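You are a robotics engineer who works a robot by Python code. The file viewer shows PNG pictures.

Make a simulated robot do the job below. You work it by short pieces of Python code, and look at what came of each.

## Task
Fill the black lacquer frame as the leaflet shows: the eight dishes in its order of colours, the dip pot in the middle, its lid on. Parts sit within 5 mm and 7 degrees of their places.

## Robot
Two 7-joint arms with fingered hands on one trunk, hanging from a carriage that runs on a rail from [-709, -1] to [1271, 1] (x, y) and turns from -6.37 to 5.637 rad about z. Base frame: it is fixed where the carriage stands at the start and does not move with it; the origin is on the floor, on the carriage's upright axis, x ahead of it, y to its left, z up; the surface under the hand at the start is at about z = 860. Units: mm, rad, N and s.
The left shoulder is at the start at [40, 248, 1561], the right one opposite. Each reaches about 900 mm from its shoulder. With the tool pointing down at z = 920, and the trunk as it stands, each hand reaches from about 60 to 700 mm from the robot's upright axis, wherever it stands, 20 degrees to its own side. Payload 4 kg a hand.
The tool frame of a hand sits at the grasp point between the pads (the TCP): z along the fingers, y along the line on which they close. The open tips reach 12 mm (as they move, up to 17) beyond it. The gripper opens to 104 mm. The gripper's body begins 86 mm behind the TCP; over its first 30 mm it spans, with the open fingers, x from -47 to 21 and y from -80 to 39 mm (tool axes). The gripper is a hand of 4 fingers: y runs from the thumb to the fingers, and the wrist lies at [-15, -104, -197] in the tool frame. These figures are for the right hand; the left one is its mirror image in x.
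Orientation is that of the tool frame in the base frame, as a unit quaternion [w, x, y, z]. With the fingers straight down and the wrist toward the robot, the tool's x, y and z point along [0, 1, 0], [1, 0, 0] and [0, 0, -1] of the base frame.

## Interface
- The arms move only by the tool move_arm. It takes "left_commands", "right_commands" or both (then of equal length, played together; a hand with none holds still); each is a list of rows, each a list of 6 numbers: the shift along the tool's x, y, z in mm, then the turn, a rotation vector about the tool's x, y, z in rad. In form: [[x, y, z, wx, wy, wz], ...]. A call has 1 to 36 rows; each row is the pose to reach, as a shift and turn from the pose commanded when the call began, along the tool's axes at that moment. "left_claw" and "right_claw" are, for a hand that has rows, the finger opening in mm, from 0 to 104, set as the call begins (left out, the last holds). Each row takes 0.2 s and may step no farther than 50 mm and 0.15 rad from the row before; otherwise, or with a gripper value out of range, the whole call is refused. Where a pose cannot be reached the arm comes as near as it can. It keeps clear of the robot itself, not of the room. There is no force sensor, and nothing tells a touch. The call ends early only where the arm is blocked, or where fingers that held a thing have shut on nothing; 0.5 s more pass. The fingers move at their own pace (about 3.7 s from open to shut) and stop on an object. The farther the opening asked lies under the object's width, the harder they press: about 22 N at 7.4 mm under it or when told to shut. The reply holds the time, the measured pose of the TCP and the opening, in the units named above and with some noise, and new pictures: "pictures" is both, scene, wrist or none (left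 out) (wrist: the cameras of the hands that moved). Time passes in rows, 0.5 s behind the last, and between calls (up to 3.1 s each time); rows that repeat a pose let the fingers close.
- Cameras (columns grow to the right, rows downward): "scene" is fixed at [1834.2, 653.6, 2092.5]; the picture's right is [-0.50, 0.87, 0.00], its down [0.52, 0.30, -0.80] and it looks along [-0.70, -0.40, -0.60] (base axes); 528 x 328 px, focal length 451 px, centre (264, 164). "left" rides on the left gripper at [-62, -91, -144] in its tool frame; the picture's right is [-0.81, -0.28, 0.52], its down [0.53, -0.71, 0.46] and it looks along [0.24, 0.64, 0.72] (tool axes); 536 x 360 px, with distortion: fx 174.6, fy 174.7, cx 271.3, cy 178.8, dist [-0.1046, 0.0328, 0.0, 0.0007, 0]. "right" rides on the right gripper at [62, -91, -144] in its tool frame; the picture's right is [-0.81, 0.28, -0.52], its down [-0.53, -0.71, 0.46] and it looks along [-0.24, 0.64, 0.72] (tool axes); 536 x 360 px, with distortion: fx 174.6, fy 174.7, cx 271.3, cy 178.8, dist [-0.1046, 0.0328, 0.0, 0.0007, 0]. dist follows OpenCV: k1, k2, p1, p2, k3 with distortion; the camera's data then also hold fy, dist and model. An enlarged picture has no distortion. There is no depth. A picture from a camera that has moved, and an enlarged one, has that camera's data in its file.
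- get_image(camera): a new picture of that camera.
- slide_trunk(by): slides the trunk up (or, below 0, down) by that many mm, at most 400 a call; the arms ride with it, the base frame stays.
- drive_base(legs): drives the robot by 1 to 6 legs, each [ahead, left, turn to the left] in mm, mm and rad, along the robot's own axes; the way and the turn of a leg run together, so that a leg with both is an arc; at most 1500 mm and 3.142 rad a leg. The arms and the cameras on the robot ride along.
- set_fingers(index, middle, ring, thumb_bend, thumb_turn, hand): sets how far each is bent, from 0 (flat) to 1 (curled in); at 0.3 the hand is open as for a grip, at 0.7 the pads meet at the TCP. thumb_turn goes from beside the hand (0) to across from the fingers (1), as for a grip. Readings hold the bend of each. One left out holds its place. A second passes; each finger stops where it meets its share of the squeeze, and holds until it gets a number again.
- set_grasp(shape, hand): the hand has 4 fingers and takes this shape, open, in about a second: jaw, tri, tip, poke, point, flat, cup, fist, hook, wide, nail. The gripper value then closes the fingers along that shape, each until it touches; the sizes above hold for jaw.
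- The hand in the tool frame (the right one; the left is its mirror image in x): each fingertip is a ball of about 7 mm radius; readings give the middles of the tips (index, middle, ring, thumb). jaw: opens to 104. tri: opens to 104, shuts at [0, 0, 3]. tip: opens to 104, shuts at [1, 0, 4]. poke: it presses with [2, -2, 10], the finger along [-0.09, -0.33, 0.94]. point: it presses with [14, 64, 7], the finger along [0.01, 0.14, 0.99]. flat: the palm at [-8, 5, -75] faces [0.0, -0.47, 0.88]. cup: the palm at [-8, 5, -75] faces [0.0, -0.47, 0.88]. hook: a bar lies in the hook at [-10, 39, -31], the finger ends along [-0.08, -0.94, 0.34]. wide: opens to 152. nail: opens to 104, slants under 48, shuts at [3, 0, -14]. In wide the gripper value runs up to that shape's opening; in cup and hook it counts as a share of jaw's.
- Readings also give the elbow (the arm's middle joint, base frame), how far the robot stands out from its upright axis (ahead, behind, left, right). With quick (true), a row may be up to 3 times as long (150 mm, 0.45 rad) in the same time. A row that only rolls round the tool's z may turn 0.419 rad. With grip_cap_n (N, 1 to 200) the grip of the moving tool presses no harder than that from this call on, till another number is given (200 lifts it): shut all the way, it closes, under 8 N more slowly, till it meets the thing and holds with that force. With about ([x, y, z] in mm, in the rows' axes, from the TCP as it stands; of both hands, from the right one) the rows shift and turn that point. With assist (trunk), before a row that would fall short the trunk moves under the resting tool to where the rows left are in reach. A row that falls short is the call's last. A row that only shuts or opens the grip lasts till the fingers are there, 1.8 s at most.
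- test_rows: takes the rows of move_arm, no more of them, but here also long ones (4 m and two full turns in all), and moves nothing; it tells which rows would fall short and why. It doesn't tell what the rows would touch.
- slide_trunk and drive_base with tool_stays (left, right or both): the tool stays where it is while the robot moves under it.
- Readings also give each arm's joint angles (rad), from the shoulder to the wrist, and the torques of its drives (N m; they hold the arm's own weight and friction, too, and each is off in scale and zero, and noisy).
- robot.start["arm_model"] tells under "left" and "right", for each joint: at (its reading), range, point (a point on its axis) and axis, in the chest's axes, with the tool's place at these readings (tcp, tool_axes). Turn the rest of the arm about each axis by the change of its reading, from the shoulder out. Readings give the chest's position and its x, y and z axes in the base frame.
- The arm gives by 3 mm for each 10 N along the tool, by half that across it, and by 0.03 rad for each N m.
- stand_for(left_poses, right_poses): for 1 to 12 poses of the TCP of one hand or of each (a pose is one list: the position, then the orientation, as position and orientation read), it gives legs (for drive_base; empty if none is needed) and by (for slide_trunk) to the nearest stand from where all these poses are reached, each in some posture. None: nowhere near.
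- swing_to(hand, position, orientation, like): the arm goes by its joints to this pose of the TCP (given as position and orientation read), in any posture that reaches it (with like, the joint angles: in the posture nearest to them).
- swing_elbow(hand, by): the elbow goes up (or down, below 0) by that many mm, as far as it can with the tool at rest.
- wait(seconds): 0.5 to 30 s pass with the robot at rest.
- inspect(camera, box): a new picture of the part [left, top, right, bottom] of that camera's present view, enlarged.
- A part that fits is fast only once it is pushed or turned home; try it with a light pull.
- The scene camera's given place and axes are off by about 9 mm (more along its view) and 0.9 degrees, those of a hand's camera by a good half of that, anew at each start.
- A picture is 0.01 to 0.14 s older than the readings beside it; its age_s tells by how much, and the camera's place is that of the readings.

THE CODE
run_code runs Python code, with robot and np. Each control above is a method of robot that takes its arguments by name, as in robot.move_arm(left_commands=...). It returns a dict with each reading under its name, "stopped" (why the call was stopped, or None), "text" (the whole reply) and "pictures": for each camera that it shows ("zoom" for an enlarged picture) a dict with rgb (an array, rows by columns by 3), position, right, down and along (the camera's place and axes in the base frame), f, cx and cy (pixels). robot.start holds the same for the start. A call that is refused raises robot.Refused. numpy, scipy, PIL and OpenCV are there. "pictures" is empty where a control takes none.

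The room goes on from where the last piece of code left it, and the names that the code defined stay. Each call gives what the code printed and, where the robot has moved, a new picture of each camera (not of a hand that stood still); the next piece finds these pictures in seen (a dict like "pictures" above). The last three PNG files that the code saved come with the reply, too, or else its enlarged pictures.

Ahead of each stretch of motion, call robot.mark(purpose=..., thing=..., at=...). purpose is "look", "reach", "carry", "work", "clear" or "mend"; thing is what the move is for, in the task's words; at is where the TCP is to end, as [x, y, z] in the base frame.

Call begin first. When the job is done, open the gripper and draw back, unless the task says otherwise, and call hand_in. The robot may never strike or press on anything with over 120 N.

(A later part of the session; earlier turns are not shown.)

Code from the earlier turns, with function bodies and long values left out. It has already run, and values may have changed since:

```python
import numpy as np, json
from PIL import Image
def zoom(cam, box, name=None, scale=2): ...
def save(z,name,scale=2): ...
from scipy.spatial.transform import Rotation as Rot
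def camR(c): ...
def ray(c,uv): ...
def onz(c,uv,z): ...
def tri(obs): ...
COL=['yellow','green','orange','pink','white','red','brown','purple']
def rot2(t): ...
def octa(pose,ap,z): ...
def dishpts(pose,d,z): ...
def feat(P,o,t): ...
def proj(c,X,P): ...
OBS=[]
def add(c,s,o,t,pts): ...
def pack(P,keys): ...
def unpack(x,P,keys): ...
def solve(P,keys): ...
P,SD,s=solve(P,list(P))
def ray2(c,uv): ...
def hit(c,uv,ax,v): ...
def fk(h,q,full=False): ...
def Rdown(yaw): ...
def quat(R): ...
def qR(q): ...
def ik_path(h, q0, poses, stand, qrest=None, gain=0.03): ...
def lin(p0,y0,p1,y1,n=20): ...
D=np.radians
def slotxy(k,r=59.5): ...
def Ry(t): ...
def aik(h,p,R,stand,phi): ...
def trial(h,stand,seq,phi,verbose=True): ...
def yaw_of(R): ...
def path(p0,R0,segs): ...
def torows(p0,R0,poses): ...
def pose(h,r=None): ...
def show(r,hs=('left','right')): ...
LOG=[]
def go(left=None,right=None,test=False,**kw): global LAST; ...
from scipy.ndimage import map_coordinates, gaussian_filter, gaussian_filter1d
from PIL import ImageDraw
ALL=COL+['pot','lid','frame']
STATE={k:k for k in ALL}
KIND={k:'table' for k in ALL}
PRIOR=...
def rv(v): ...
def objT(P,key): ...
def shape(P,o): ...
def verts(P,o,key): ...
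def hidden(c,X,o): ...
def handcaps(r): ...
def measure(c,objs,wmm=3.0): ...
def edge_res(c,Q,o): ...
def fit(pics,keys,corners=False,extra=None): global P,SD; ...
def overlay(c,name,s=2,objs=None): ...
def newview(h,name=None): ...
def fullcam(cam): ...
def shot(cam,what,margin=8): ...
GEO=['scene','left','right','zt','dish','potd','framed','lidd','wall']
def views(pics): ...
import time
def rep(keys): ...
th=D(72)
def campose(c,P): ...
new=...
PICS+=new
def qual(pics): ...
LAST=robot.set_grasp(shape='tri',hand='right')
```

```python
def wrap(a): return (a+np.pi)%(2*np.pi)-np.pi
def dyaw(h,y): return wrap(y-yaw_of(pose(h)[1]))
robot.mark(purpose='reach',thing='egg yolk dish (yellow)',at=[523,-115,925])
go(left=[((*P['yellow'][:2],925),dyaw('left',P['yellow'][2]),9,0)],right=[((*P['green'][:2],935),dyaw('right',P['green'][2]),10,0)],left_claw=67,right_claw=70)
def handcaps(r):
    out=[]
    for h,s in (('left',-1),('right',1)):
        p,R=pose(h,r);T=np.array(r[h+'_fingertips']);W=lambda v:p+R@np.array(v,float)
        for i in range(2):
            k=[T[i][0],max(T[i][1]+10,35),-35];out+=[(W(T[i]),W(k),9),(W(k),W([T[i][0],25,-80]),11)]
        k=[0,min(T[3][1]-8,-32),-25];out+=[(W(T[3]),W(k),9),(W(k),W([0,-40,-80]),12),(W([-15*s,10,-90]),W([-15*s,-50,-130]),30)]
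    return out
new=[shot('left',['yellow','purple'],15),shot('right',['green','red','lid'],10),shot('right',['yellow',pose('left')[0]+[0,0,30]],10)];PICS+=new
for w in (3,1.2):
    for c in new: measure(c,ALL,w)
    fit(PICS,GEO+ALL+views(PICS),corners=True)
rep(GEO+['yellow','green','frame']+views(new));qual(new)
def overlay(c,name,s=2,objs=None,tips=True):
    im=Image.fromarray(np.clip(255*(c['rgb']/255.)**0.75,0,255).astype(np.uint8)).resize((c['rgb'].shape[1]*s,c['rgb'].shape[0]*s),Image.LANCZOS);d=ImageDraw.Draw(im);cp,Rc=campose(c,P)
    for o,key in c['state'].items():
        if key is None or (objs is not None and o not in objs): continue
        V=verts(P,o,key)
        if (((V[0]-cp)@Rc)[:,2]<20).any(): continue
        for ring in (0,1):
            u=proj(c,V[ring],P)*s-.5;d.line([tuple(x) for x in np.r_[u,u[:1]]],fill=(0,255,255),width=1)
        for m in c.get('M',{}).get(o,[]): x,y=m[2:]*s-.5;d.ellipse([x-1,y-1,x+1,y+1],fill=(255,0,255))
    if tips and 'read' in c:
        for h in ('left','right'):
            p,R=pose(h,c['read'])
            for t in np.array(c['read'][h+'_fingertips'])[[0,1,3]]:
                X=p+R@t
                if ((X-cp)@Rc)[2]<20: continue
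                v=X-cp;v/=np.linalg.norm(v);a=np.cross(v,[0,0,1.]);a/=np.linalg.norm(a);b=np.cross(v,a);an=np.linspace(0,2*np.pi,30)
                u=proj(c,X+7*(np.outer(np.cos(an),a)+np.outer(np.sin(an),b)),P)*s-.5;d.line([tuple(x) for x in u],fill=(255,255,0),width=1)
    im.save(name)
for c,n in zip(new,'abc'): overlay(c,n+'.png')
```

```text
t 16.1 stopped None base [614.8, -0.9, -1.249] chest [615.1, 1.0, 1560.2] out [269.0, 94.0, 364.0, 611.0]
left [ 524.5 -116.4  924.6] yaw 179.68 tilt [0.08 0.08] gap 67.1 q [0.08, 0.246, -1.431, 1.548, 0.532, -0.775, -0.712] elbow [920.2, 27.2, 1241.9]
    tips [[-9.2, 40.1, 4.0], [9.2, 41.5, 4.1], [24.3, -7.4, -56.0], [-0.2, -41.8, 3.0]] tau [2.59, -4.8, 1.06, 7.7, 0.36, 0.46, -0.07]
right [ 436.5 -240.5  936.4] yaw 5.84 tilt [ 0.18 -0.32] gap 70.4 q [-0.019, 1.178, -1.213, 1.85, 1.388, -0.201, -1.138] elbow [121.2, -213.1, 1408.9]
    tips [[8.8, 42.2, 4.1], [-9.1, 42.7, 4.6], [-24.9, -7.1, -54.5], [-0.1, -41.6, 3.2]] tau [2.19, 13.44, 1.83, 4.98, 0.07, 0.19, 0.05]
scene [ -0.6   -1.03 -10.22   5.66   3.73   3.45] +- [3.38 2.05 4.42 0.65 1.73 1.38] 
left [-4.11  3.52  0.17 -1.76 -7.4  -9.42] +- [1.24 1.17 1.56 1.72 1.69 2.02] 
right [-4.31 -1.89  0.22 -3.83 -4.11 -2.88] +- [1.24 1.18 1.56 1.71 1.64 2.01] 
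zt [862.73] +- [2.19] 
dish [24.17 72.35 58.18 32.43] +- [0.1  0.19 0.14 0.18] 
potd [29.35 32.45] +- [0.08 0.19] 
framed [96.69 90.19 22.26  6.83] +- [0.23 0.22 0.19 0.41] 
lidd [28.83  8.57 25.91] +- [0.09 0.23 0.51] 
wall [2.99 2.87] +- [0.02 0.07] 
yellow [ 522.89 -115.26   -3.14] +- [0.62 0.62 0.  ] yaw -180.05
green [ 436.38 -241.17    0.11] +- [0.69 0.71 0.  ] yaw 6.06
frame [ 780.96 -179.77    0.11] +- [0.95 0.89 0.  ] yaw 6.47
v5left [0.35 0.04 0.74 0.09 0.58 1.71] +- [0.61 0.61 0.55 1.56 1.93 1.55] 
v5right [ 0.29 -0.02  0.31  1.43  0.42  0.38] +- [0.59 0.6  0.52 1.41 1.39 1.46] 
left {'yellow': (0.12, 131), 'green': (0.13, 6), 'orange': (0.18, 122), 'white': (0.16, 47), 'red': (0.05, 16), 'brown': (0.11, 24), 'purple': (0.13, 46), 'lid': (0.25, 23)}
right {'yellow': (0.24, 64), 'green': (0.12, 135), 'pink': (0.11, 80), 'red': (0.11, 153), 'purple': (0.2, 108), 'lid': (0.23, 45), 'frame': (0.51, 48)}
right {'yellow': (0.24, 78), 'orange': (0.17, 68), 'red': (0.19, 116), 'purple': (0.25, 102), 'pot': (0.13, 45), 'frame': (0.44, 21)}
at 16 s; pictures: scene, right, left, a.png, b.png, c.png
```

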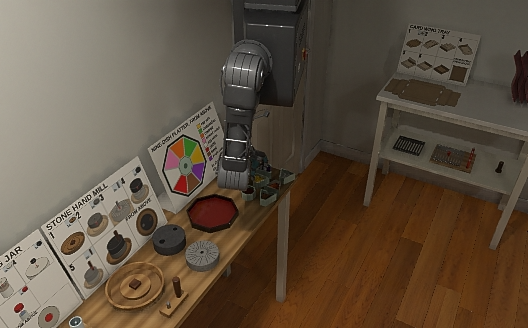

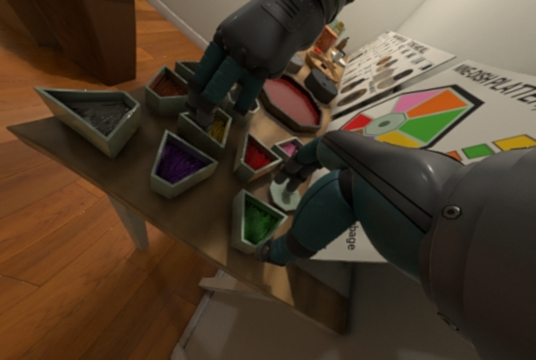

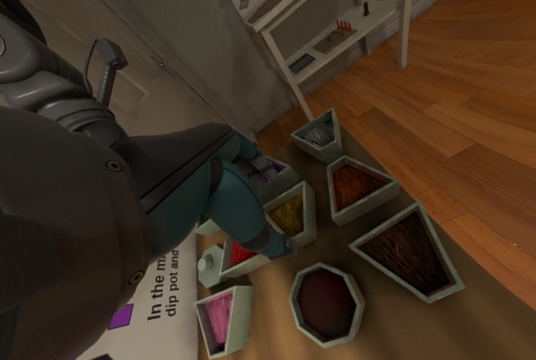

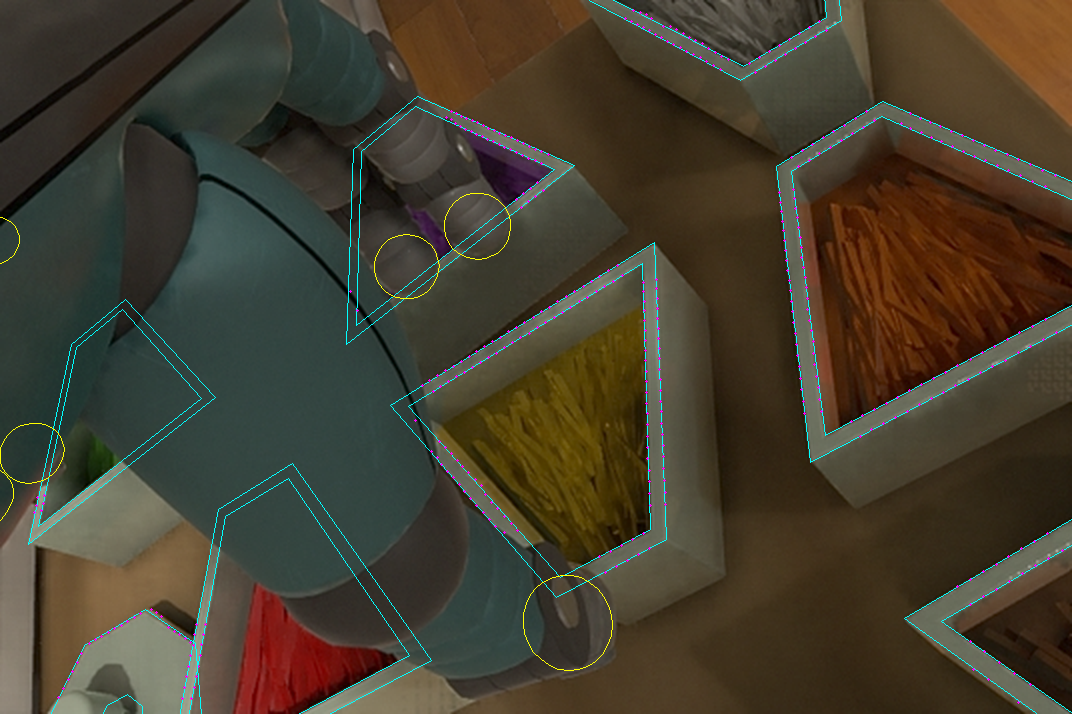

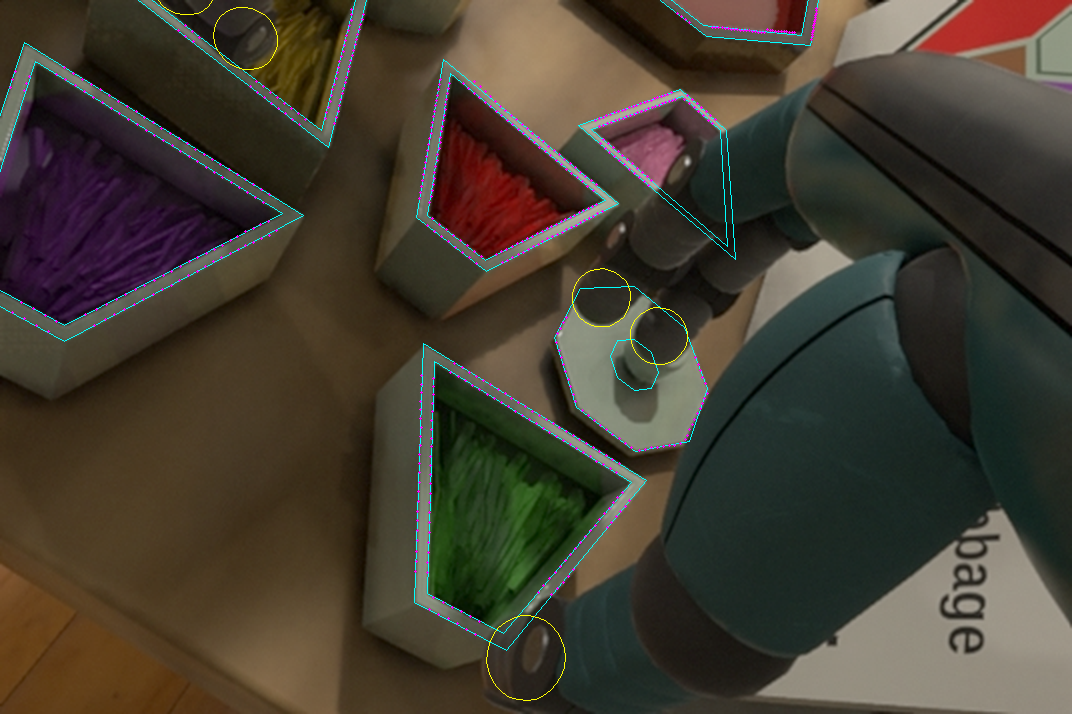

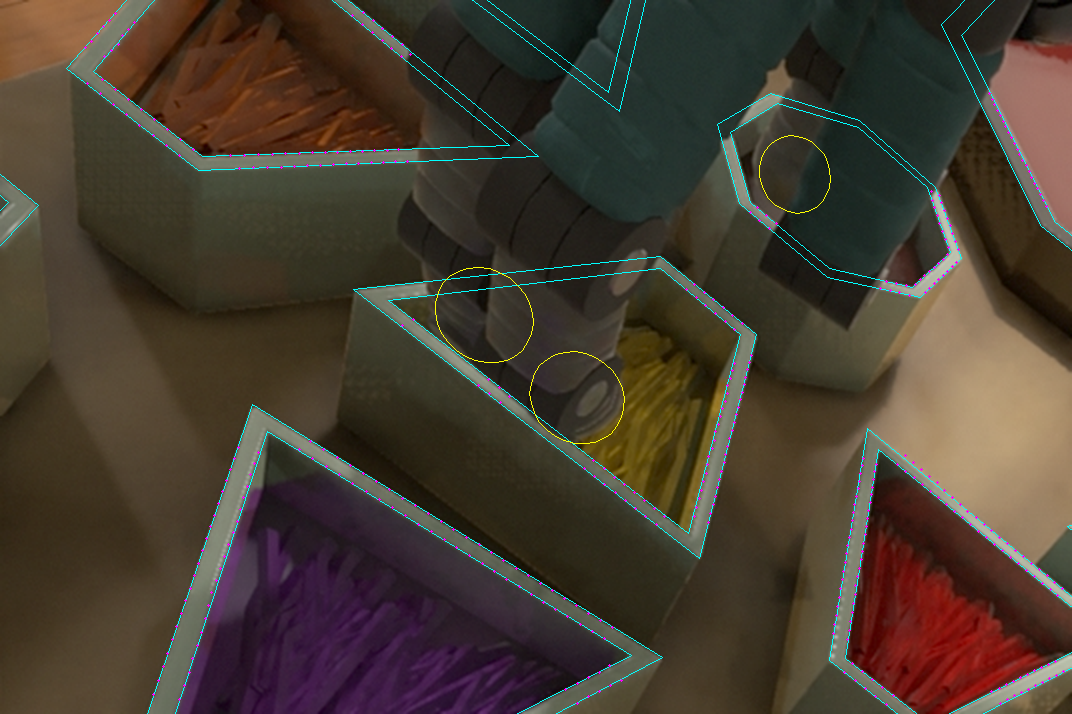

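```python
def rimz(): return P['zt'][0]+P['dish'][3]
def grip(h,val,cap=None,n=1):
    global LAST
    kw={h+'_commands':[[0.]*6]*n,h+'_claw':val}
    if cap: kw['grip_cap_n']=cap
    LAST=robot.move_arm(**kw);LOG.append(LAST);show(LAST,[h]);return LAST
tgt=[*P['yellow'][:2],rimz()-2.7]
robot.mark(purpose='reach',thing='egg yolk dish (yellow)',at=[float(v) for v in tgt])
go(left=[(tgt,dyaw('left',P['yellow'][2]),4,0)])
p,R=pose('left');print(p-tgt)
assert np.abs(p-tgt).max()<2.5
grip('left',0,10,2)
def free(o,key):
    p,R=objT(P,STATE[o]);P[key]=np.array([p[0],p[1],P[STATE[o]][2],p[2],0,0.]);KIND[key]='free';STATE[o]=key
free('yellow','yellow_g')
new=[shot('left',['yellow'],25),shot('right',['yellow','red'],6)]
for w in (3,1.2):
    for c in new: measure(c,ALL,w)
    fit(new,['yellow_g']+views(new))
rep(['yellow_g']+views(new));qual(new);print(P['yellow'],P['zt'],np.degrees(P['yellow_g'][4:]))
for c,n in zip(new,'abc'): overlay(c,n+'.png')
```

```text
t 17.4 stopped None base [614.8, -0.9, -1.249] chest [615.1, 1.0, 1560.2] out [270.0, 94.0, 353.0, 611.0]
left [ 520.4 -114.1  892.4] yaw -179.84 tilt [-0.    0.16] gap 67.0 q [0.08, 0.204, -1.442, 1.415, 0.567, -0.686, -0.759] elbow [908.6, 24.8, 1237.0]
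    tips [[-9.2, 40.1, 4.0], [9.2, 41.5, 4.1], [24.3, -7.4, -56.0], [-0.2, -41.8, 3.0]] tau [1.79, -4.61, 0.66, 7.2, 0.22, 0.49, -0.07]
[-2.49  1.16 -0.05]
t 18.9 stopped None base [614.8, -0.9, -1.249] chest [615.0, 1.0, 1560.2] out [269.0, 94.0, 353.0, 612.0]
left [ 520.3 -113.9  892.3] yaw -179.84 tilt [-0.    0.16] gap 51.7 q [0.08, 0.204, -1.442, 1.415, 0.565, -0.686, -0.759] elbow [908.6, 24.8, 1237.0]
    tips [[-8.2, 32.7, 4.0], [8.4, 33.1, 3.9], [25.7, -6.1, -61.0], [-0.2, -36.0, 2.9]] tau [2.77, -6.05, 1.21, 7.25, 0.26, 0.42, -0.09]
yellow_g [ 522.15 -115.63   -3.15  862.16   -0.      0.02] +- [0.91 0.65 0.01 0.55 0.02 0.03] yaw -180.56
v7left [ 0.62  0.75  0.17 -1.17  0.31  0.51] +- [0.24 0.21 0.27 1.07 1.81 0.77] 
v7right [ 0.17 -0.02  0.47  2.2   0.62 -0.47] +- [0.2  0.34 0.4  1.46 1.12 0.73] 
left {'yellow': (0.22, 63), 'orange': (0.16, 102), 'red': (0.12, 71), 'brown': (0.15, 24), 'purple': (0.16, 28), 'pot': (0.07, 6), 'lid': (0.32, 20)}
right {'yellow': (0.38, 39), 'pink': (0.25, 66), 'red': (0.17, 149), 'purple': (0.38, 86), 'pot': (0.14, 26), 'lid': (0.59, 4), 'frame': (0.08, 24)}
[ 522.89 -115.26   -3.14] [862.73] [-0.26  1.17]
at 19 s; pictures: scene, left, a.png, b.png
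```

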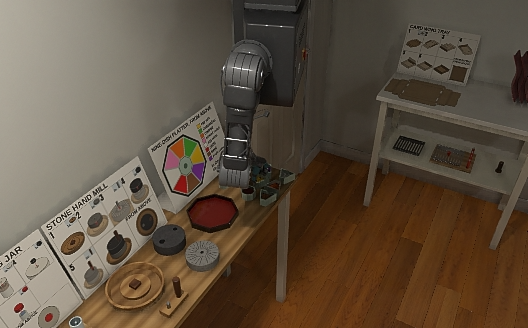

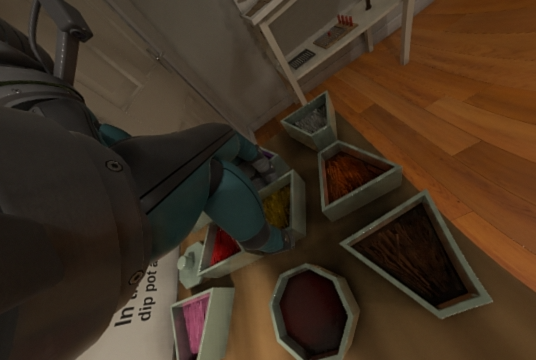

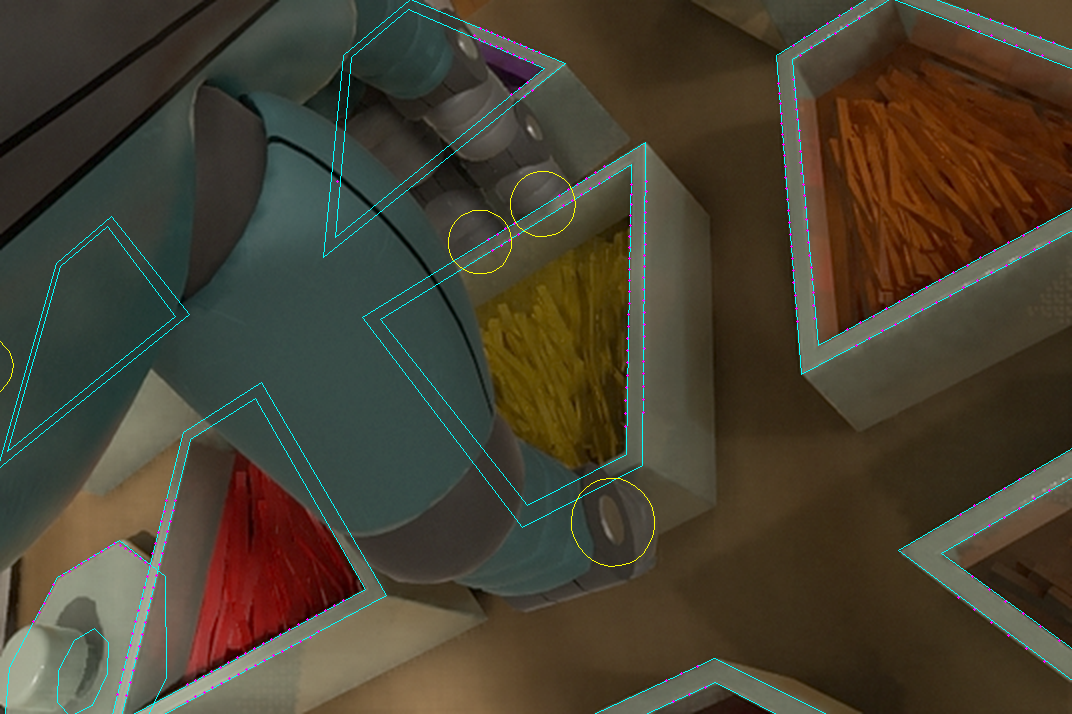

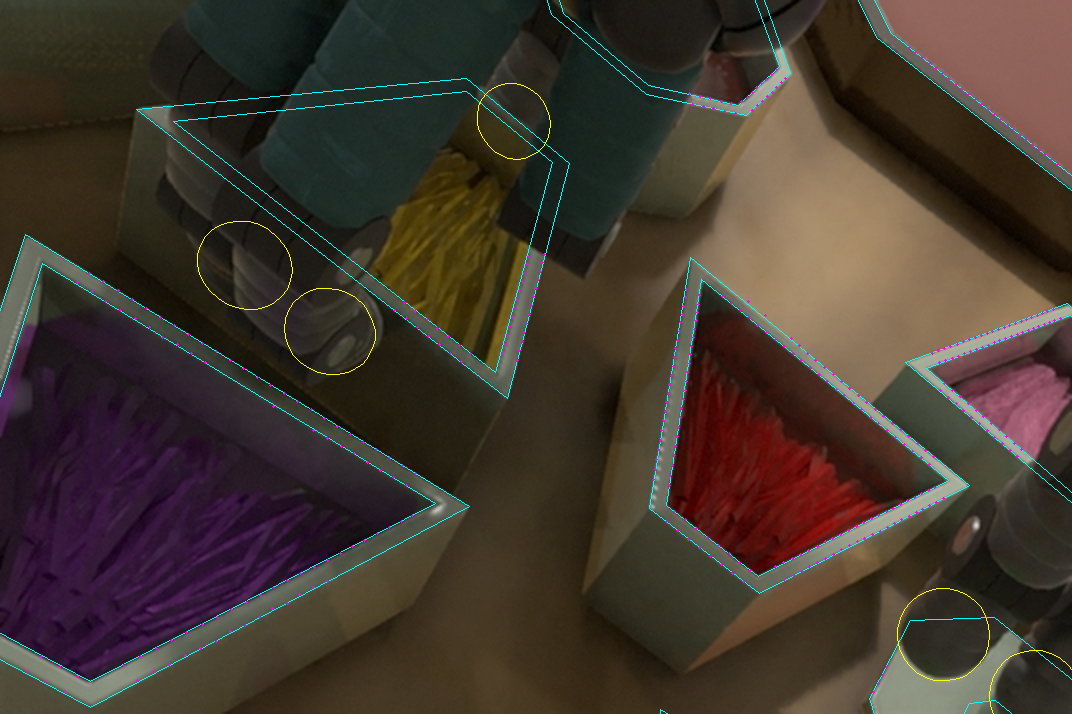

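```python
def handcaps(r):
    out=[]
    for h,s in (('left',-1),('right',1)):
        p,R=pose(h,r);T=np.array(r[h+'_fingertips']);W=lambda v:p+R@np.array(v,float)
        for i in range(2):
            k=[T[i][0],max(T[i][1]+10,35),-35];out+=[(W(T[i]),W(k),8.5),(W(k),W([T[i][0],25,-80]),11)]
        k=[0,T[3][1]-9,-16];out+=[(W(T[3]),W(k),9),(W(k),W([-2*s,T[3][1]-8,-45]),11),(W([-3*s,-42,-60]),W([-5*s,-42,-90]),15),(W([-15*s,10,-90]),W([-15*s,-50,-130]),30),(W([-25*s,20,-70]),W([-25*s,0,-25]),11)]
    return out
def hidden(c,X,o):
    cp,_=campose(c,P);h=np.zeros(len(X),bool)
    for o2,key in c['state'].items():
        if o2==o or key is None or o2=='frame': continue
        a,b,H=shape(P,o2);p,R=objT(P,key);x=(X-p)@R;d=(cp-X)@R
        e=np.roll(a,-1,0)-a;n=np.c_[e[:,1],-e[:,0],np.zeros(len(a))];n/=np.linalg.norm(n,axis=1)[:,None]
        off=np.r_[(n[:,:2]*a).sum(1)+0.6,H-0.6,0];n=np.r_[n,[[0,0,1],[0,0,-1]]]
        num=off-x@n.T;den=d@n.T;t=num/np.where(np.abs(den)<1e-9,1e-9,den)
        t0=np.where(den<0,t,0).max(1).clip(0);t1=np.where(den>0,t,1).min(1);h|=t0<t1
    for A,B,rad in c.get('caps',[]):
        S=A+np.linspace(0,1,12)[:,None]*(B-A);d=cp-X;L=np.linalg.norm(d,axis=1);d/=L[:,None]
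        w=S[None]-X[:,None];t=(w*d[:,None]).sum(2);h|=((np.linalg.norm(w-t[...,None]*d[:,None],axis=2)<rad)&(t>2)&(t<L[:,None])).any(1)
    return h
def measure_sides(c,o,wmm=1.5):
    # bottom and upright edges of a held part (rings 2 and 3)
    im=c['_im'];Hh,Ww=im.shape[:2];cp,Rc=campose(c,P);V=verts(P,o,c['state'][o]);n=V.shape[1];res=[]
    near=[(cp-V[0,i])@np.cross(V[0,(i+1)%n]-V[0,i],[0,0,1.])/np.linalg.norm(V[0,(i+1)%n]-V[0,i])>8 for i in range(n)]
    E=[(2,i,V[2,i],V[2,(i+1)%n]) for i in range(n) if near[i]]+[(3,i,V[0,i],V[2,i]) for i in range(n) if near[i] or near[i-1]]
    for ring,i,A,B in E:
        m=max(6,int(np.linalg.norm(B-A)/2));X=A+np.linspace(.1,.9,m)[:,None]*(B-A);u=proj(c,X,P)
        ok=(u[:,0]>4)&(u[:,0]<Ww-4)&(u[:,1]>4)&(u[:,1]<Hh-4)&~hidden(c,X,o)
        if ok.sum()<4: continue
        t=u[-1]-u[0];t/=np.linalg.norm(t);nn=np.array([t[1],-t[0]]);w=max(2,wmm*c['f']/np.linalg.norm(A-cp));offs=np.arange(-int(w*4)-8,int(w*4)+9)/4;K=len(offs)
        pts=u[:,None]+offs[None,:,None]*nn
        I=sum(np.stack([map_coordinates(im[...,ch],[pts[...,1]-.5+dt*t[1],pts[...,0]-.5+dt*t[0]],order=1,mode='nearest') for ch in range(3)],-1) for dt in (-1.5,0,1.5))/3
        S=np.linalg.norm(gaussian_filter1d(I,2,axis=1,order=1)*4,axis=2);k0=8+(np.sqrt(S[ok]).sum(0)[8:-8]).argmax()
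        for a in np.where(ok)[0]:
            lo=k0-7;hi=k0+8;k=lo+S[a,lo:hi].argmax()
            if k in (lo,hi-1) or S[a,k]<2.5: continue
            y0,y1,y2=S[a,k-1:k+2];res.append((ring,i,*(u[a]+nn*(offs[k]+0.125*(y0-y2)/(y0-2*y1+y2-1e-9)))))
    if res: c['M'][o]=np.r_[c['M'][o],res] if o in c['M'] else np.array(res)
def edge_res(c,Q,o):
    m=c['M'][o];V=verts(Q,o,c['state'][o]);n=V.shape[1];U=proj(c,V.reshape(-1,3),Q).reshape(3,n,2)
    A=np.concatenate([U,U[:1]]);B=np.concatenate([np.roll(U,-1,1),U[2:]])
    r=m[:,0].astype(int);i=m[:,1].astype(int);a=A[r,i];t=B[r,i]-a;t/=np.linalg.norm(t,axis=1)[:,None];d=m[:,2:]-a
    return d[:,0]*t[:,1]-d[:,1]*t[:,0]
def refine(new,keys,held=None,ws=(3,1.2)):
    for j,w in enumerate(ws):
        for c in new:
            measure(c,ALL,w)
            if held and j>0: measure_sides(c,held)
        fit(new,keys+views(new))
HELD={}
def sethold(h,o):
    p,R=pose(h);q,Q=objT(P,STATE[o]);HELD[h]=(o,R.T@(q-p),R.T@Q)
    print('in hand',HELD[h][1],'dyaw %.2f'%np.degrees(wrap(P[STATE[o]][2]-yaw_of(R))),'tilt',np.degrees(P[STATE[o]][4:]))
def predict(h,sd=(2,2,.03,1.2,.015,.015)):
    o,t,Q=HELD[h];p,R=pose(h);q=p+R@t;Q=R@Q;y=np.arctan2(Q[1,0],Q[0,0]);tl=Rot.from_matrix(Q@rv(np.array([0,0,-y]))).as_rotvec()
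    key='%s_%d'%(o,len(LOG));P[key]=np.array([q[0],q[1],y,q[2],tl[0],tl[1]]);KIND[key]='free';STATE[o]=key;PRIOR[key]=(P[key].copy(),np.array(sd));return key
PRIOR['yellow_g']=(np.r_[P['yellow'],P['zt'],0,0],np.array([3,3,.05,.3,.007,.007]))
for c in new: c['caps']=handcaps(LAST)
refine(new,['yellow_g'],'yellow');rep(['yellow_g']);sethold('left','yellow');PICS+=new;FREE=['yellow_g']
CMD={'left':(np.array([521.3,-114.1,892.7]),Rdown(D(-179.9))),'right':(np.array([436.8,-240.7,935.4]),Rdown(D(6)))}
HIST=[]
def go(left=None,right=None,test=False,rel=False,**kw):
    """rel: positions are shifts from the present command; else absolute"""
    global LAST
    rows={};end={}
    for h,s in (('left',left),('right',right)):
        if s is not None:
            p,R=CMD[h]
            if rel: s=[(p+np.array(a),b,c,d) for a,b,c,d in s]
            ps=path(p,R,s);rows[h]=torows(p,R,ps);end[h]=ps[-1]
    n=max(len(v) for v in rows.values())
    a={h+'_commands':v+[v[-1]]*(n-len(v)) for h,v in rows.items()}
    t=robot.test_rows(**a)['text']
    if test or not t.startswith('every row'):
        print(n,'rows:',t.split('\nleft fingertips')[0].split('\nright fingertips')[0])
        if test: return
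        raise RuntimeError('not in reach')
    prev=LAST;LAST=robot.move_arm(**a,**kw);LOG.append(LAST);show(LAST,list(rows))
    for h in rows:
        p,R=pose(h);pe,Re=end[h];er=Rot.from_matrix(R@Re.T).as_rotvec();print('  err',h,p-pe,np.degrees(er));HIST.append((h,prev,LAST,p-pe,er,rows[h],CMD[h]))
        CMD[h]=(p,R) if LAST['stopped'] else (pe,Re)
    if LAST['stopped']: raise RuntimeError(LAST['stopped'])
    return LAST
def dyaw(h,y,near=0): return wrap(y-yaw_of(CMD[h][1])-D(near))+D(near)
def slotpose(k,g=0.7,t=0):
    f=P[STATE['frame']];a=f[2]+np.pi+COL.index(k)*np.pi/4;r=P['framed'][1]-g-P['dish'][2]/2
    return f[:2]+rot2(a)@[r,t],a
def floorz(): return P['zt'][0]+P['framed'][3]
def inslot(k):
    v=P[STATE[k]];xy,a=slotpose(k,0,0);d=rot2(-a)@(v[:2]-xy)
    return 'gap %.2f tang %.2f yaw %.2f'%(-d[0],d[1],np.degrees(wrap(v[2]-a)))+(' above floor %.2f tilt %s'%(v[3]-floorz(),np.degrees(rot2(-a)@v[4:])) if len(v)>3 else '')
def tcp_for(h,xy,a,z):
    o,t,Q=HELD[h];Qw=Rdown(0)@Q;y=a-np.arctan2(Qw[1,0],Qw[0,0]);return np.r_[xy,z]-Rdown(y)@t,y
xy,a=slotpose('yellow',3,1);T,y=tcp_for('left',xy,a,floorz()+21);p0=CMD['left'][0];top=p0[2]+52
robot.mark(purpose='carry',thing='egg yolk dish (yellow)',at=[float(v) for v in T-[0,0,21]])
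go(left=[((p0[0],p0[1],top),0,5,0),((T[0],T[1],top),dyaw('left',y),9,1.5),(T,0,5,2.5)])
k=predict('left');FREE.append(k)
new=[shot('left',['yellow'],25),shot('left',['frame','yellow'],5),shot('scene',['frame','yellow'],3),shot('right',['frame','yellow'],3)]
refine(new,[k],'yellow',(4,1.5,1));rep([k]+views(new));qual(new);print(inslot('yellow'));sethold('left','yellow');PICS+=new
for c,n in zip(new[1:],'abc'): overlay(c,n+'.png')
```

```text
yellow_g [ 522.57 -115.23   -3.15  862.28    0.      0.01] +- [0.15 0.12 0.   0.14 0.   0.  ] yaw -180.35
in hand [ 1.25 -2.27 30.02] dyaw -0.51 tilt [0.11 0.4 ]
t 22.2 stopped None base [614.8, -0.9, -1.249] chest [615.1, 1.0, 1560.2] out [304.0, 94.0, 493.0, 612.0]
left [ 719.8 -186.4  919.7] yaw -173.19 tilt [0.16 0.01] gap 52.4 q [0.239, 0.637, -1.321, 1.667, 1.012, -0.668, -0.991] elbow [1047.8, 25.0, 1290.4]
    tips [[-8.2, 32.7, 4.0], [9.2, 33.2, 3.0], [25.7, -4.3, -66.3], [-0.2, -36.0, 2.9]] tau [6.22, 1.29, 3.3, 6.65, 0.45, 0.44, -0.15]
  err left [-1.14 -0.05 -0.88] [ 0.01 -0.16 -0.17]
yellow_8 [ 722.48 -187.29   -3.02  890.55    0.     -0.  ] +- [0.17 0.1  0.   0.12 0.   0.  ] yaw -172.96
v8left [ 0.63  0.97 -0.66  3.01 -2.03  0.77] +- [0.38 0.34 0.19 1.52 1.82 1.51] 
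v8right [ 0.46  0.51  0.59  0.68  1.68 -1.01] +- [0.28 0.33 0.42 0.99 0.8  0.79] 
left {'yellow': (0.31, 147), 'frame': (0.08, 34)}
left {'yellow': (0.2, 139), 'frame': (0.09, 127)}
scene {'yellow': (0.25, 105), 'pot': (0.22, 84), 'frame': (0.22, 185)}
right {'yellow': (0.42, 143), 'pot': (0.13, 100), 'frame': (0.27, 214)}
gap 2.14 tang 0.88 yaw 0.57 above floor 21.00 tilt [0.   0.07]
in hand [ 1.2  -2.47 29.15] dyaw 0.24 tilt [ 0.   -0.07]
at 22 s; pictures: scene, left, a.png, b.png, c.png
```

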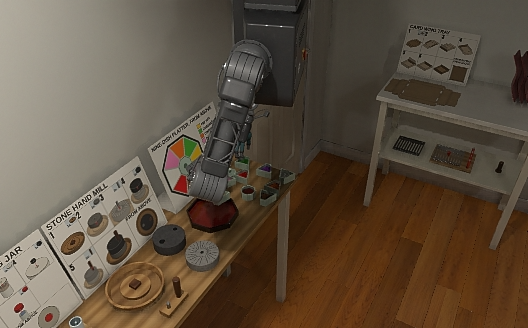

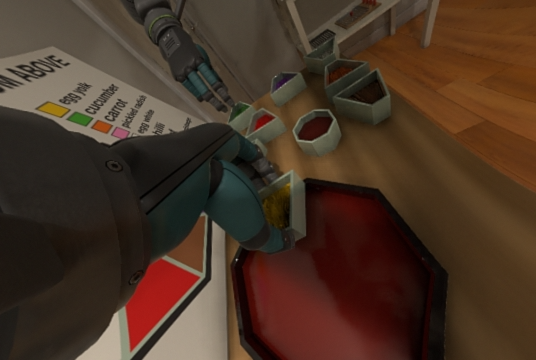

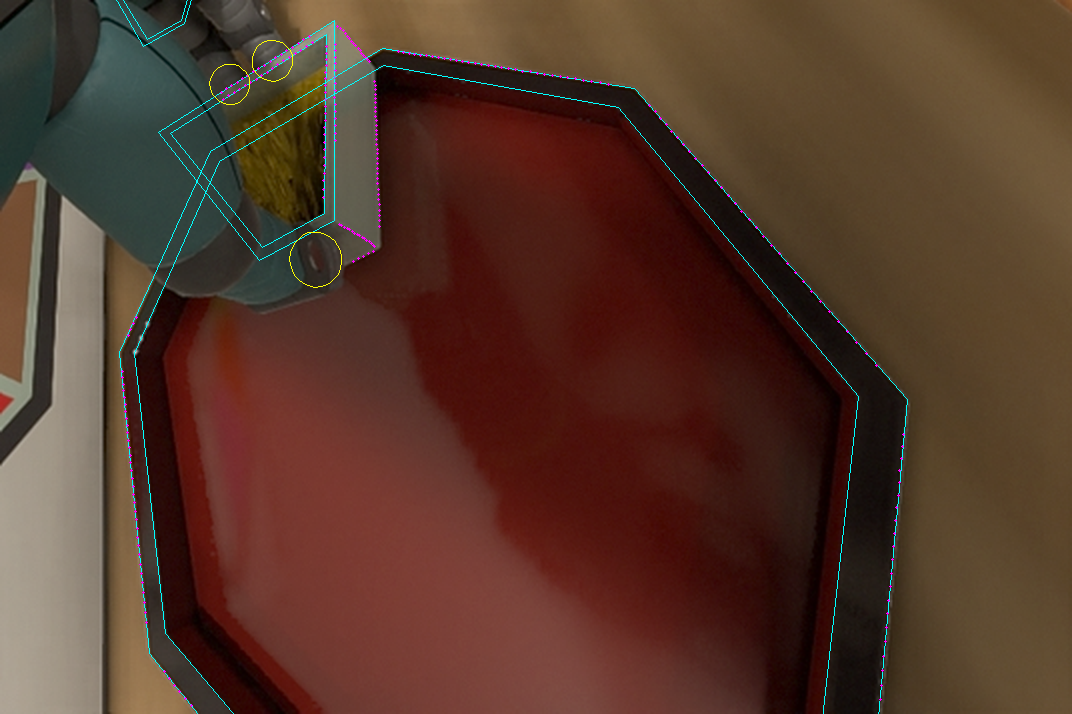

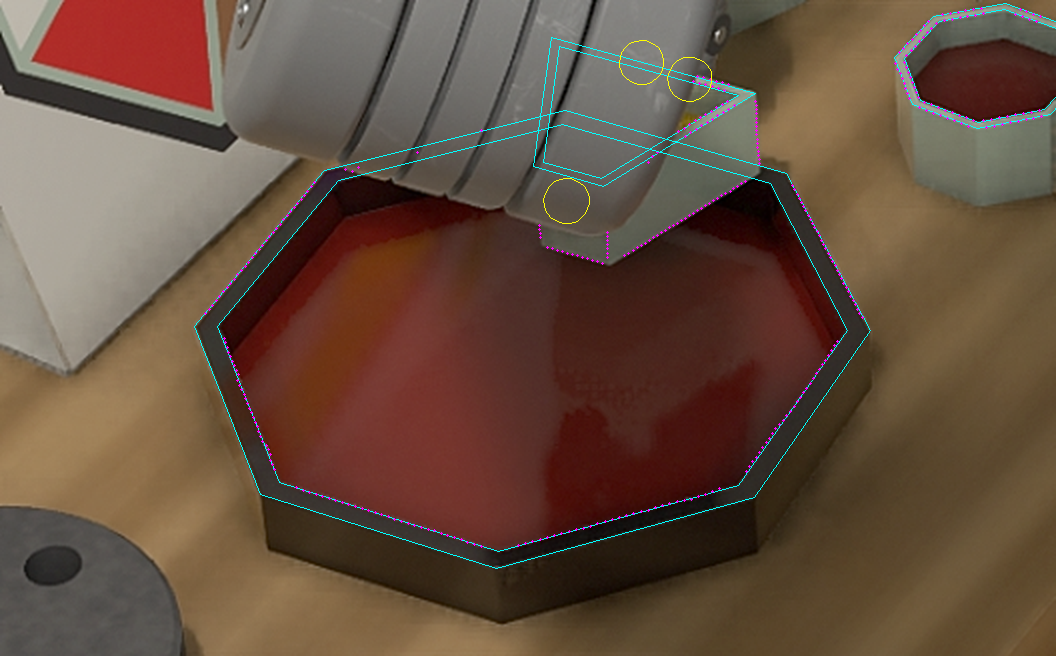

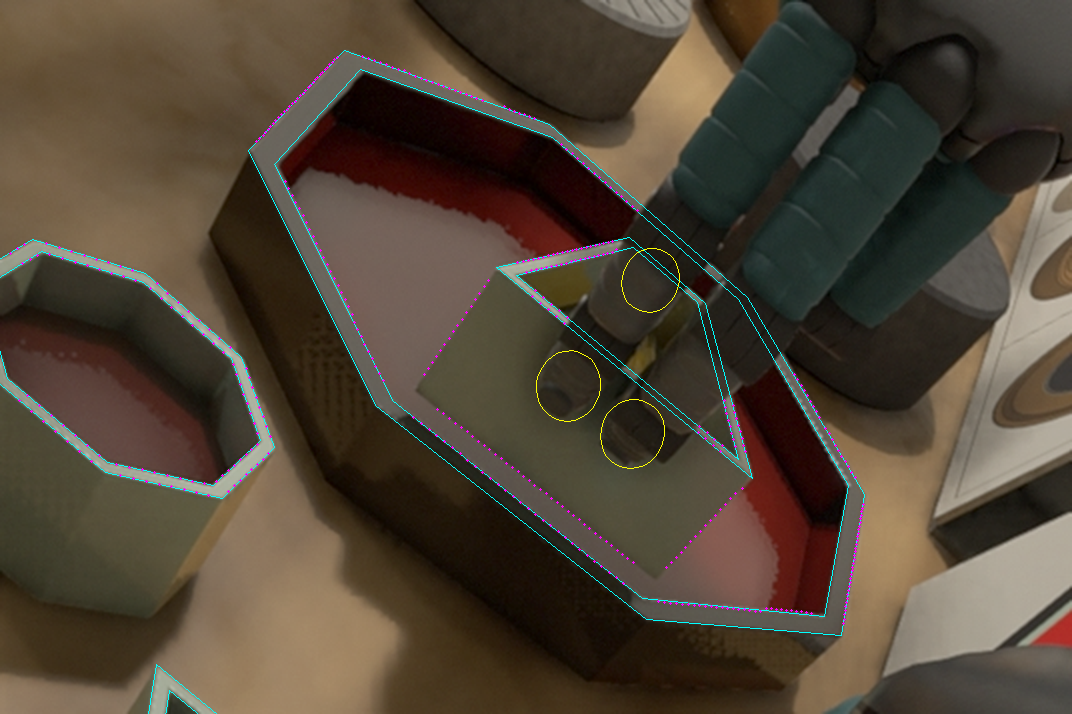

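```python
add(new[1],2,'frame','ibot',[(625,127),(166,357),(201,606),(839,395)]);add(new[3],2,'frame','ibot',[(811,523)])
add(new[3],2,'frame','bot',[(209,233),(326,479),(586,681)])
for c in PICS[-4:]: measure(c,ALL,1.0);measure_sides(c,'yellow',1.0)
t0=time.time()
fit(PICS,GEO+ALL+FREE+views(PICS),corners=True);print(time.time()-t0)
rep(GEO+['frame',k]+views(new));qual(new);print(inslot('yellow'));sethold('left','yellow')
z=shot('right',[verts(P,'frame','frame')[0,2:6],verts(P,'yellow',k)[2]],3);save(z,'a.png',2);overlay(z,'b.png')
```

```text
3.5553877353668213
scene [-0.29 -1.34  5.14  5.91  4.05  4.23] +- [2.8  1.23 3.18 0.6  1.46 1.13] 
left [-4.25  4.56 -0.41 -7.61 -8.42 -9.02] +- [0.63 0.57 0.72 1.42 1.29 1.65] 
right [-5.28 -2.07  0.46 -4.44 -4.95 -1.84] +- [0.63 0.57 0.72 1.15 1.12 1.57] 
zt [863.14] +- [0.32] 
dish [24.02 71.74 57.75 32.75] +- [0.08 0.14 0.1  0.11] 
potd [29.13 32.7 ] +- [0.06 0.13] 
framed [95.9  89.42 22.56  6.48] +- [0.16 0.15 0.14 0.28] 
lidd [28.61  8.99 26.21] +- [0.08 0.19 0.49] 
wall [2.95 2.85] +- [0.02 0.06] 
frame [ 777.35 -179.26    0.11] +- [0.66 0.67 0.  ] yaw 6.34
yellow_8 [ 719.21 -186.88   -3.02  890.69   -0.     -0.  ] +- [0.62 0.62 0.   0.34 0.   0.  ] yaw -173.14
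v8left [-3.62  1.38 -1.41  4.79  5.43 -3.58] +- [0.4  0.38 0.36 1.63 1.87 1.64] 
v8right [ 0.45  0.52  0.64  0.37  1.4  -1.44] +- [0.43 0.43 0.48 1.3  1.   1.06] 
left {'yellow': (0.19, 147), 'frame': (0.11, 34)}
left {'yellow': (0.13, 139), 'frame': (0.1, 127)}
scene {'yellow': (0.24, 105), 'pot': (0.19, 84), 'frame': (0.29, 185)}
right {'yellow': (0.41, 143), 'pot': (0.12, 100), 'frame': (0.27, 214)}
gap 1.92 tang 1.15 yaw 0.52 above floor 21.07 tilt [ 0.17 -0.01]
in hand [ 0.4   0.72 29.01] dyaw 0.05 tilt [-0.17 -0.01]
at 22 s; pictures: a.png, b.png
```

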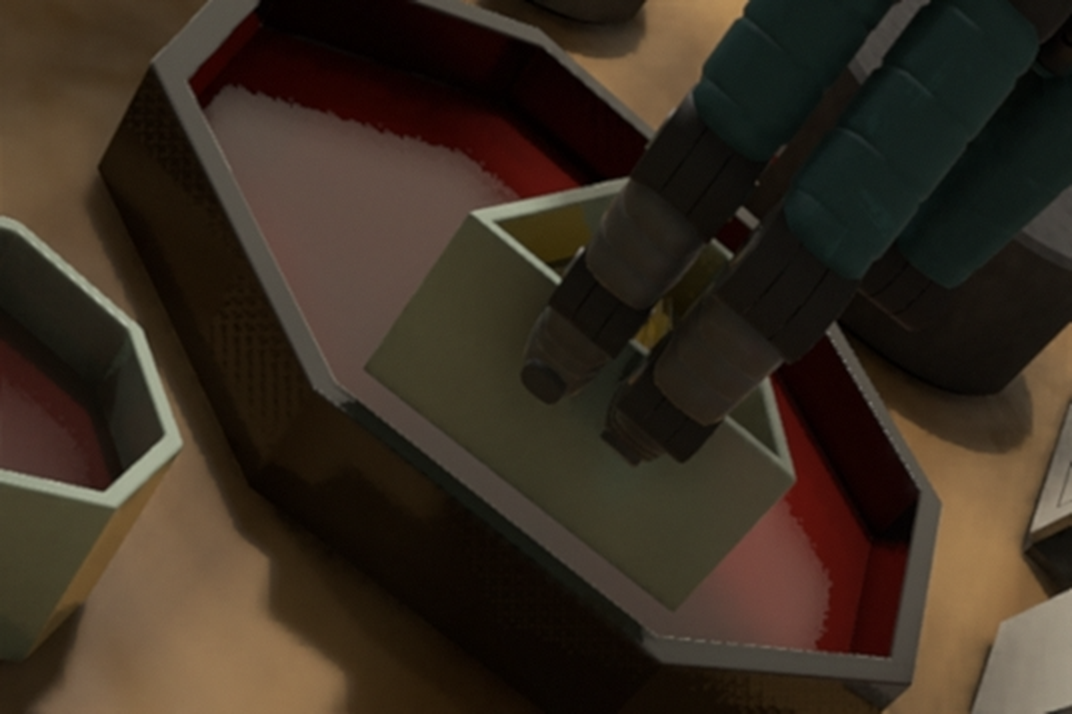

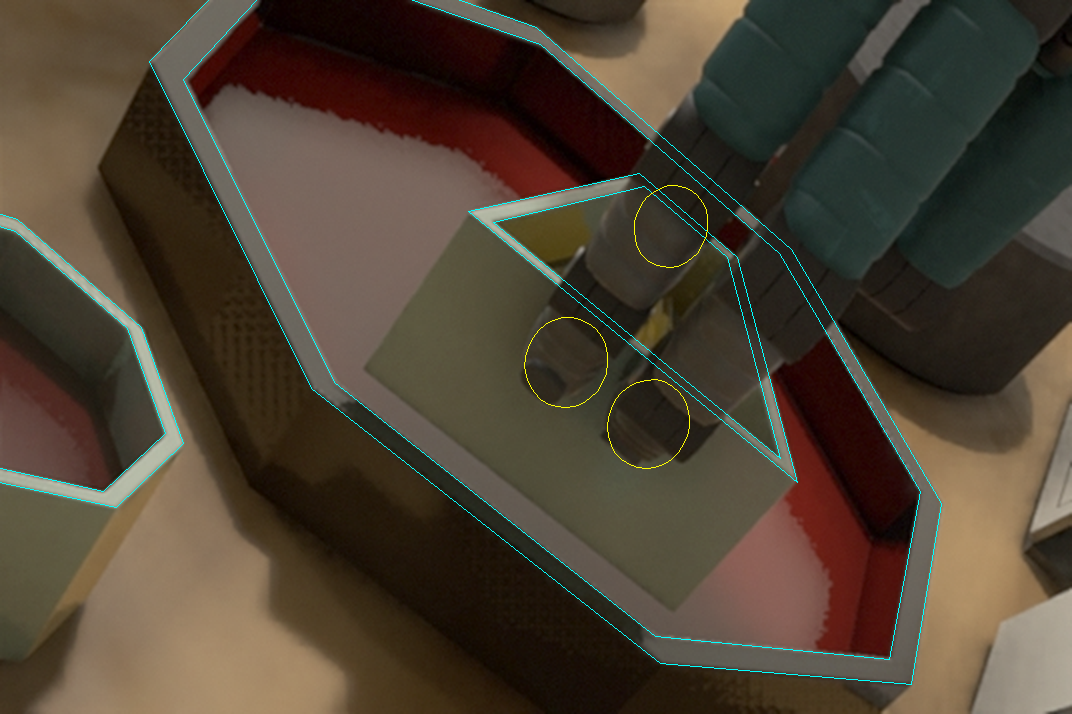

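```python
def fit(pics,keys,corners=False,extra=None,noprior=()):
    global P,SD
    keys=list(dict.fromkeys(keys));blocks=[]
    for c in pics:
        for o in c.get('M',{}):
            dep={c['cam'],c.get('view'),c['state'][o],'zt','framed'}|({'dish','wall'} if o in COL else {'potd','wall'} if o=='pot' else {'lidd'} if o=='lid' else set())
            blocks.append((dep,lambda Q,c=c,o=o:edge_res(c,Q,o),1.5))
    if corners: blocks.append((set(ALL)|set(GEO)|{c.get('view') for c,*_ in OBS},lambda Q:np.concatenate([(proj(c,feat(Q,o,t)[i],Q)[0]-uv) for c,o,t,i,uv in OBS if t!='top']),0.8))
    for k in keys:
        if k in PRIOR: blocks.append(({k},lambda Q,k=k:(Q[k]-PRIOR[k][0])/PRIOR[k][1]/(np.array([20,20,1,20,1,1]) if k in noprior else 1),False))
    if extra: blocks.append((set(keys),extra,False))
    idx={};n=0
    for k in keys: idx[k]=n;n+=len(P[k])
    for it in range(7):
        A=np.eye(n)*1e-6;b=np.zeros(n)
        for dep,f,rob in blocks:
            r0=f(P);cols=[];J=[]
            for k in keys:
                if k in dep:
                    for j in range(len(P[k])):
                        Q=dict(P);v=P[k].astype(float).copy();v[j]+=1e-4;Q[k]=v;J.append((f(Q)-r0)/1e-4);cols.append(idx[k]+j)
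            if not cols: continue
            J=np.array(J).T;w=(1/(1+(r0/(4 if it==0 else 0.8))**2))/rob**2 if rob else np.ones(len(r0))
            A[np.ix_(cols,cols)]+=J.T@(J*w[:,None]);b[cols]-=J.T@(w*r0)
        dx=np.linalg.solve(A,b);P=unpack(pack(P,keys)+dx,P,keys)
        if it>1 and np.abs(dx).max()<0.02: break
    SD=unpack(np.sqrt(np.diag(np.linalg.inv(A))),P,keys)
def globalfit():
    ks=list(dict.fromkeys(c['state'][o] for c in PICS for o in c['M']))
    fit(PICS,GEO+ks+views(PICS),corners=True,noprior=[k for k in ks if KIND[k]=='free'])
globalfit();rep(GEO+['frame',k]+views(PICS));qual(new);print(inslot('yellow'));sethold('left','yellow')
print([(t,(proj(c,feat(P,o,t)[i],P)[0]-uv)) for c,o,t,i,uv in OBS if o=='frame' and 'bot' in t])
```

```text
scene [ -0.3   -1.36 -10.69   5.56   3.54   3.51] +- [3.15 1.91 3.76 0.62 1.61 1.27] 
left [-3.94  3.58  0.18 -2.03 -6.76 -9.48] +- [1.16 1.08 1.47 1.56 1.5  1.78] 
right [-4.14 -1.98  0.04 -4.77 -4.37 -2.37] +- [1.15 1.08 1.47 1.49 1.42 1.78] 
zt [861.86] +- [1.98] 
dish [24.2  72.28 58.15 33.22] +- [0.09 0.16 0.12 0.13] 
potd [29.35 33.17] +- [0.07 0.14] 
framed [96.7  90.21 22.95  7.19] +- [0.19 0.18 0.15 0.34] 
lidd [28.83  9.3  26.65] +- [0.08 0.19 0.56] 
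wall [2.97 2.87] +- [0.02 0.06] 
frame [ 780.7  -180.18    0.11] +- [0.82 0.81 0.  ] yaw 6.45
yellow_8 [ 721.97 -187.9    -3.02  889.69   -0.     -0.  ] +- [0.76 0.74 0.   1.97 0.   0.  ] yaw -173.14
v0right [-0.83  0.35 -0.5  -0.73 -1.46  0.48] +- [0.54 0.65 0.55 1.37 1.19 1.18] 
v0left [-0.7  -0.2   0.78  1.58 -0.85 -0.32] +- [1.14 1.14 0.52 1.32 1.34 1.21] 
v1right [-1.01 -0.15 -0.17 -0.98  0.91  0.14] +- [0.5  0.59 0.48 1.26 1.14 1.17] 
v1left [ 0.09  1.32 -0.37  0.43  0.09 -0.12] +- [1.05 1.05 0.56 1.41 1.37 1.31] 
v3right [ 0.22  0.02 -0.33 -0.87  1.26  0.23] +- [0.61 0.62 0.39 1.46 1.23 1.16] 
v3left [-0.72 -0.9  -0.92  0.95  1.39 -0.21] +- [0.47 0.49 0.41 1.34 1.35 1.22] 
v5left [ 0.06 -0.31  0.81 -0.35  1.04  1.62] +- [0.49 0.48 0.44 1.42 1.87 1.35] 
v5right [ 0.11 -0.1   0.12  1.01  0.19  0.61] +- [0.43 0.45 0.42 1.26 1.22 1.19] 
v7left [ 0.28  0.41  0.36 -1.48  0.06  0.74] +- [0.48 0.48 0.45 1.45 1.94 1.35] 
v7right [ 0.06 -0.02  0.15  1.37  0.25 -0.27] +- [0.44 0.49 0.46 1.62 1.36 1.27] 
v8left [ 0.34  0.39 -0.54  2.68 -1.59 -0.03] +- [0.54 0.52 0.42 1.72 1.96 1.65] 
v8right [ 0.09  0.24  0.5   0.72  1.5  -0.7 ] +- [0.47 0.49 0.51 1.36 1.25 1.31] 
left {'yellow': (0.16, 147), 'frame': (0.17, 34)}
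left {'yellow': (0.12, 139), 'frame': (0.1, 127)}
scene {'yellow': (0.3, 105), 'pot': (0.17, 84), 'frame': (0.21, 185)}
right {'yellow': (0.4, 143), 'pot': (0.1, 100), 'frame': (0.29, 214)}
gap 1.92 tang 1.07 yaw 0.41 above floor 20.64 tilt [ 0.25 -0.  ]
in hand [ 1.74 -1.9  30.02] dyaw 0.05 tilt [-0.25 -0.03]
[('bot', array([0.33, 0.52])), ('bot', array([0.16, 0.02])), ('bot', array([-0.28,  0.61])), ('ibot', array([ 0.69, -0.06])), ('ibot', array([-0.23,  0.35])), ('ibot', array([0.32, 0.5 ])), ('bot', array([0.18, 1.  ])), ('bot', array([-0.24,  0.21])), ('ibot', array([-1.23,  0.43])), ('ibot', array([-1.59,  0.3 ])), ('ibot', array([-0.39,  7.32])), ('ibot', array([2.16, 2.17])), ('ibot', array([ 0.05, -0.07])), ('bot', array([-0.96, -0.49])), ('bot', array([-0.19,  0.77])), ('bot', array([1.06, 0.29]))]
at 22 s; pictures: none, as the robot has not moved
```

```python
def delta(k,g,t,h):
    v=P[STATE[k]];xy,a=slotpose(k,g,t);return np.r_[xy-v[:2],floorz()+h-v[3]],wrap(a-v[2])
def other(h): return 'right' if h=='left' else 'left'
def look(h,ws=(3,1.5,1),cams=None,keys=()):
    global new
    o=HELD[h][0];k=predict(h)
    new=[shot(h,[o],25),shot(h,['frame',o],5)]+[shot(c,['frame',o],3) for c in (cams if cams is not None else ['scene',other(h)])]
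    refine(new,[k]+list(keys),o,ws);rep([k]+views(new));qual(new)
    if o in COL: print(o,inslot(o))
    sethold(h,o)
    for c,n in zip(new[1:],'abc'): overlay(c,n+'.png')
d1,dy=delta('yellow',2.0,1,8);d2,_=delta('yellow',0.8,0.9,-0.4)
go(left=[(d1,dy,3,0),(d2,0,3,1)],rel=True)
look('left')
```

```text
t 23.5 stopped None base [614.8, -0.9, -1.249] chest [615.1, 1.0, 1560.2] out [304.0, 94.0, 483.0, 611.0]
left [ 719.2 -186.8  899.9] yaw -173.19 tilt [0.16 0.01] gap 52.5 q [0.239, 0.6, -1.332, 1.587, 1.049, -0.634, -1.049] elbow [1039.3, 18.6, 1288.7]
    tips [[-8.2, 32.7, 4.0], [9.2, 33.2, 3.0], [25.7, -4.3, -66.3], [-0.2, -36.0, 2.9]] tau [5.71, 2.55, 2.77, 5.27, 0.32, 0.37, -0.14]
  err left [-0.61 -0.5   0.36] [ 0.01 -0.16  0.24]
yellow_9 [ 721.31 -188.01   -3.02  869.57   -0.      0.  ] +- [0.17 0.1  0.   0.12 0.   0.  ] yaw -173.16
v9left [ 0.6  -0.18  1.    0.02 -0.73  1.56] +- [0.36 0.32 0.19 1.57 1.86 1.44] 
v9right [-0.21  0.07  0.56  2.49  1.55 -1.63] +- [0.28 0.34 0.42 1.03 0.82 0.8 ] 
left {'yellow': (0.14, 143), 'frame': (0.05, 34)}
left {'yellow': (0.11, 146), 'frame': (0.1, 118)}
scene {'yellow': (0.19, 140), 'pot': (0.26, 40), 'frame': (0.23, 188)}
right {'yellow': (0.24, 96), 'pot': (0.14, 100), 'frame': (0.34, 186)}
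yellow gap 1.24 tang 1.11 yaw 0.39 above floor 0.52 tilt [ 0.24 -0.23]
in hand [ 1.45 -1.87 30.34] dyaw 0.04 tilt [-0.26  0.2 ]
at 24 s; pictures: scene, left, a.png, b.png, c.png
```

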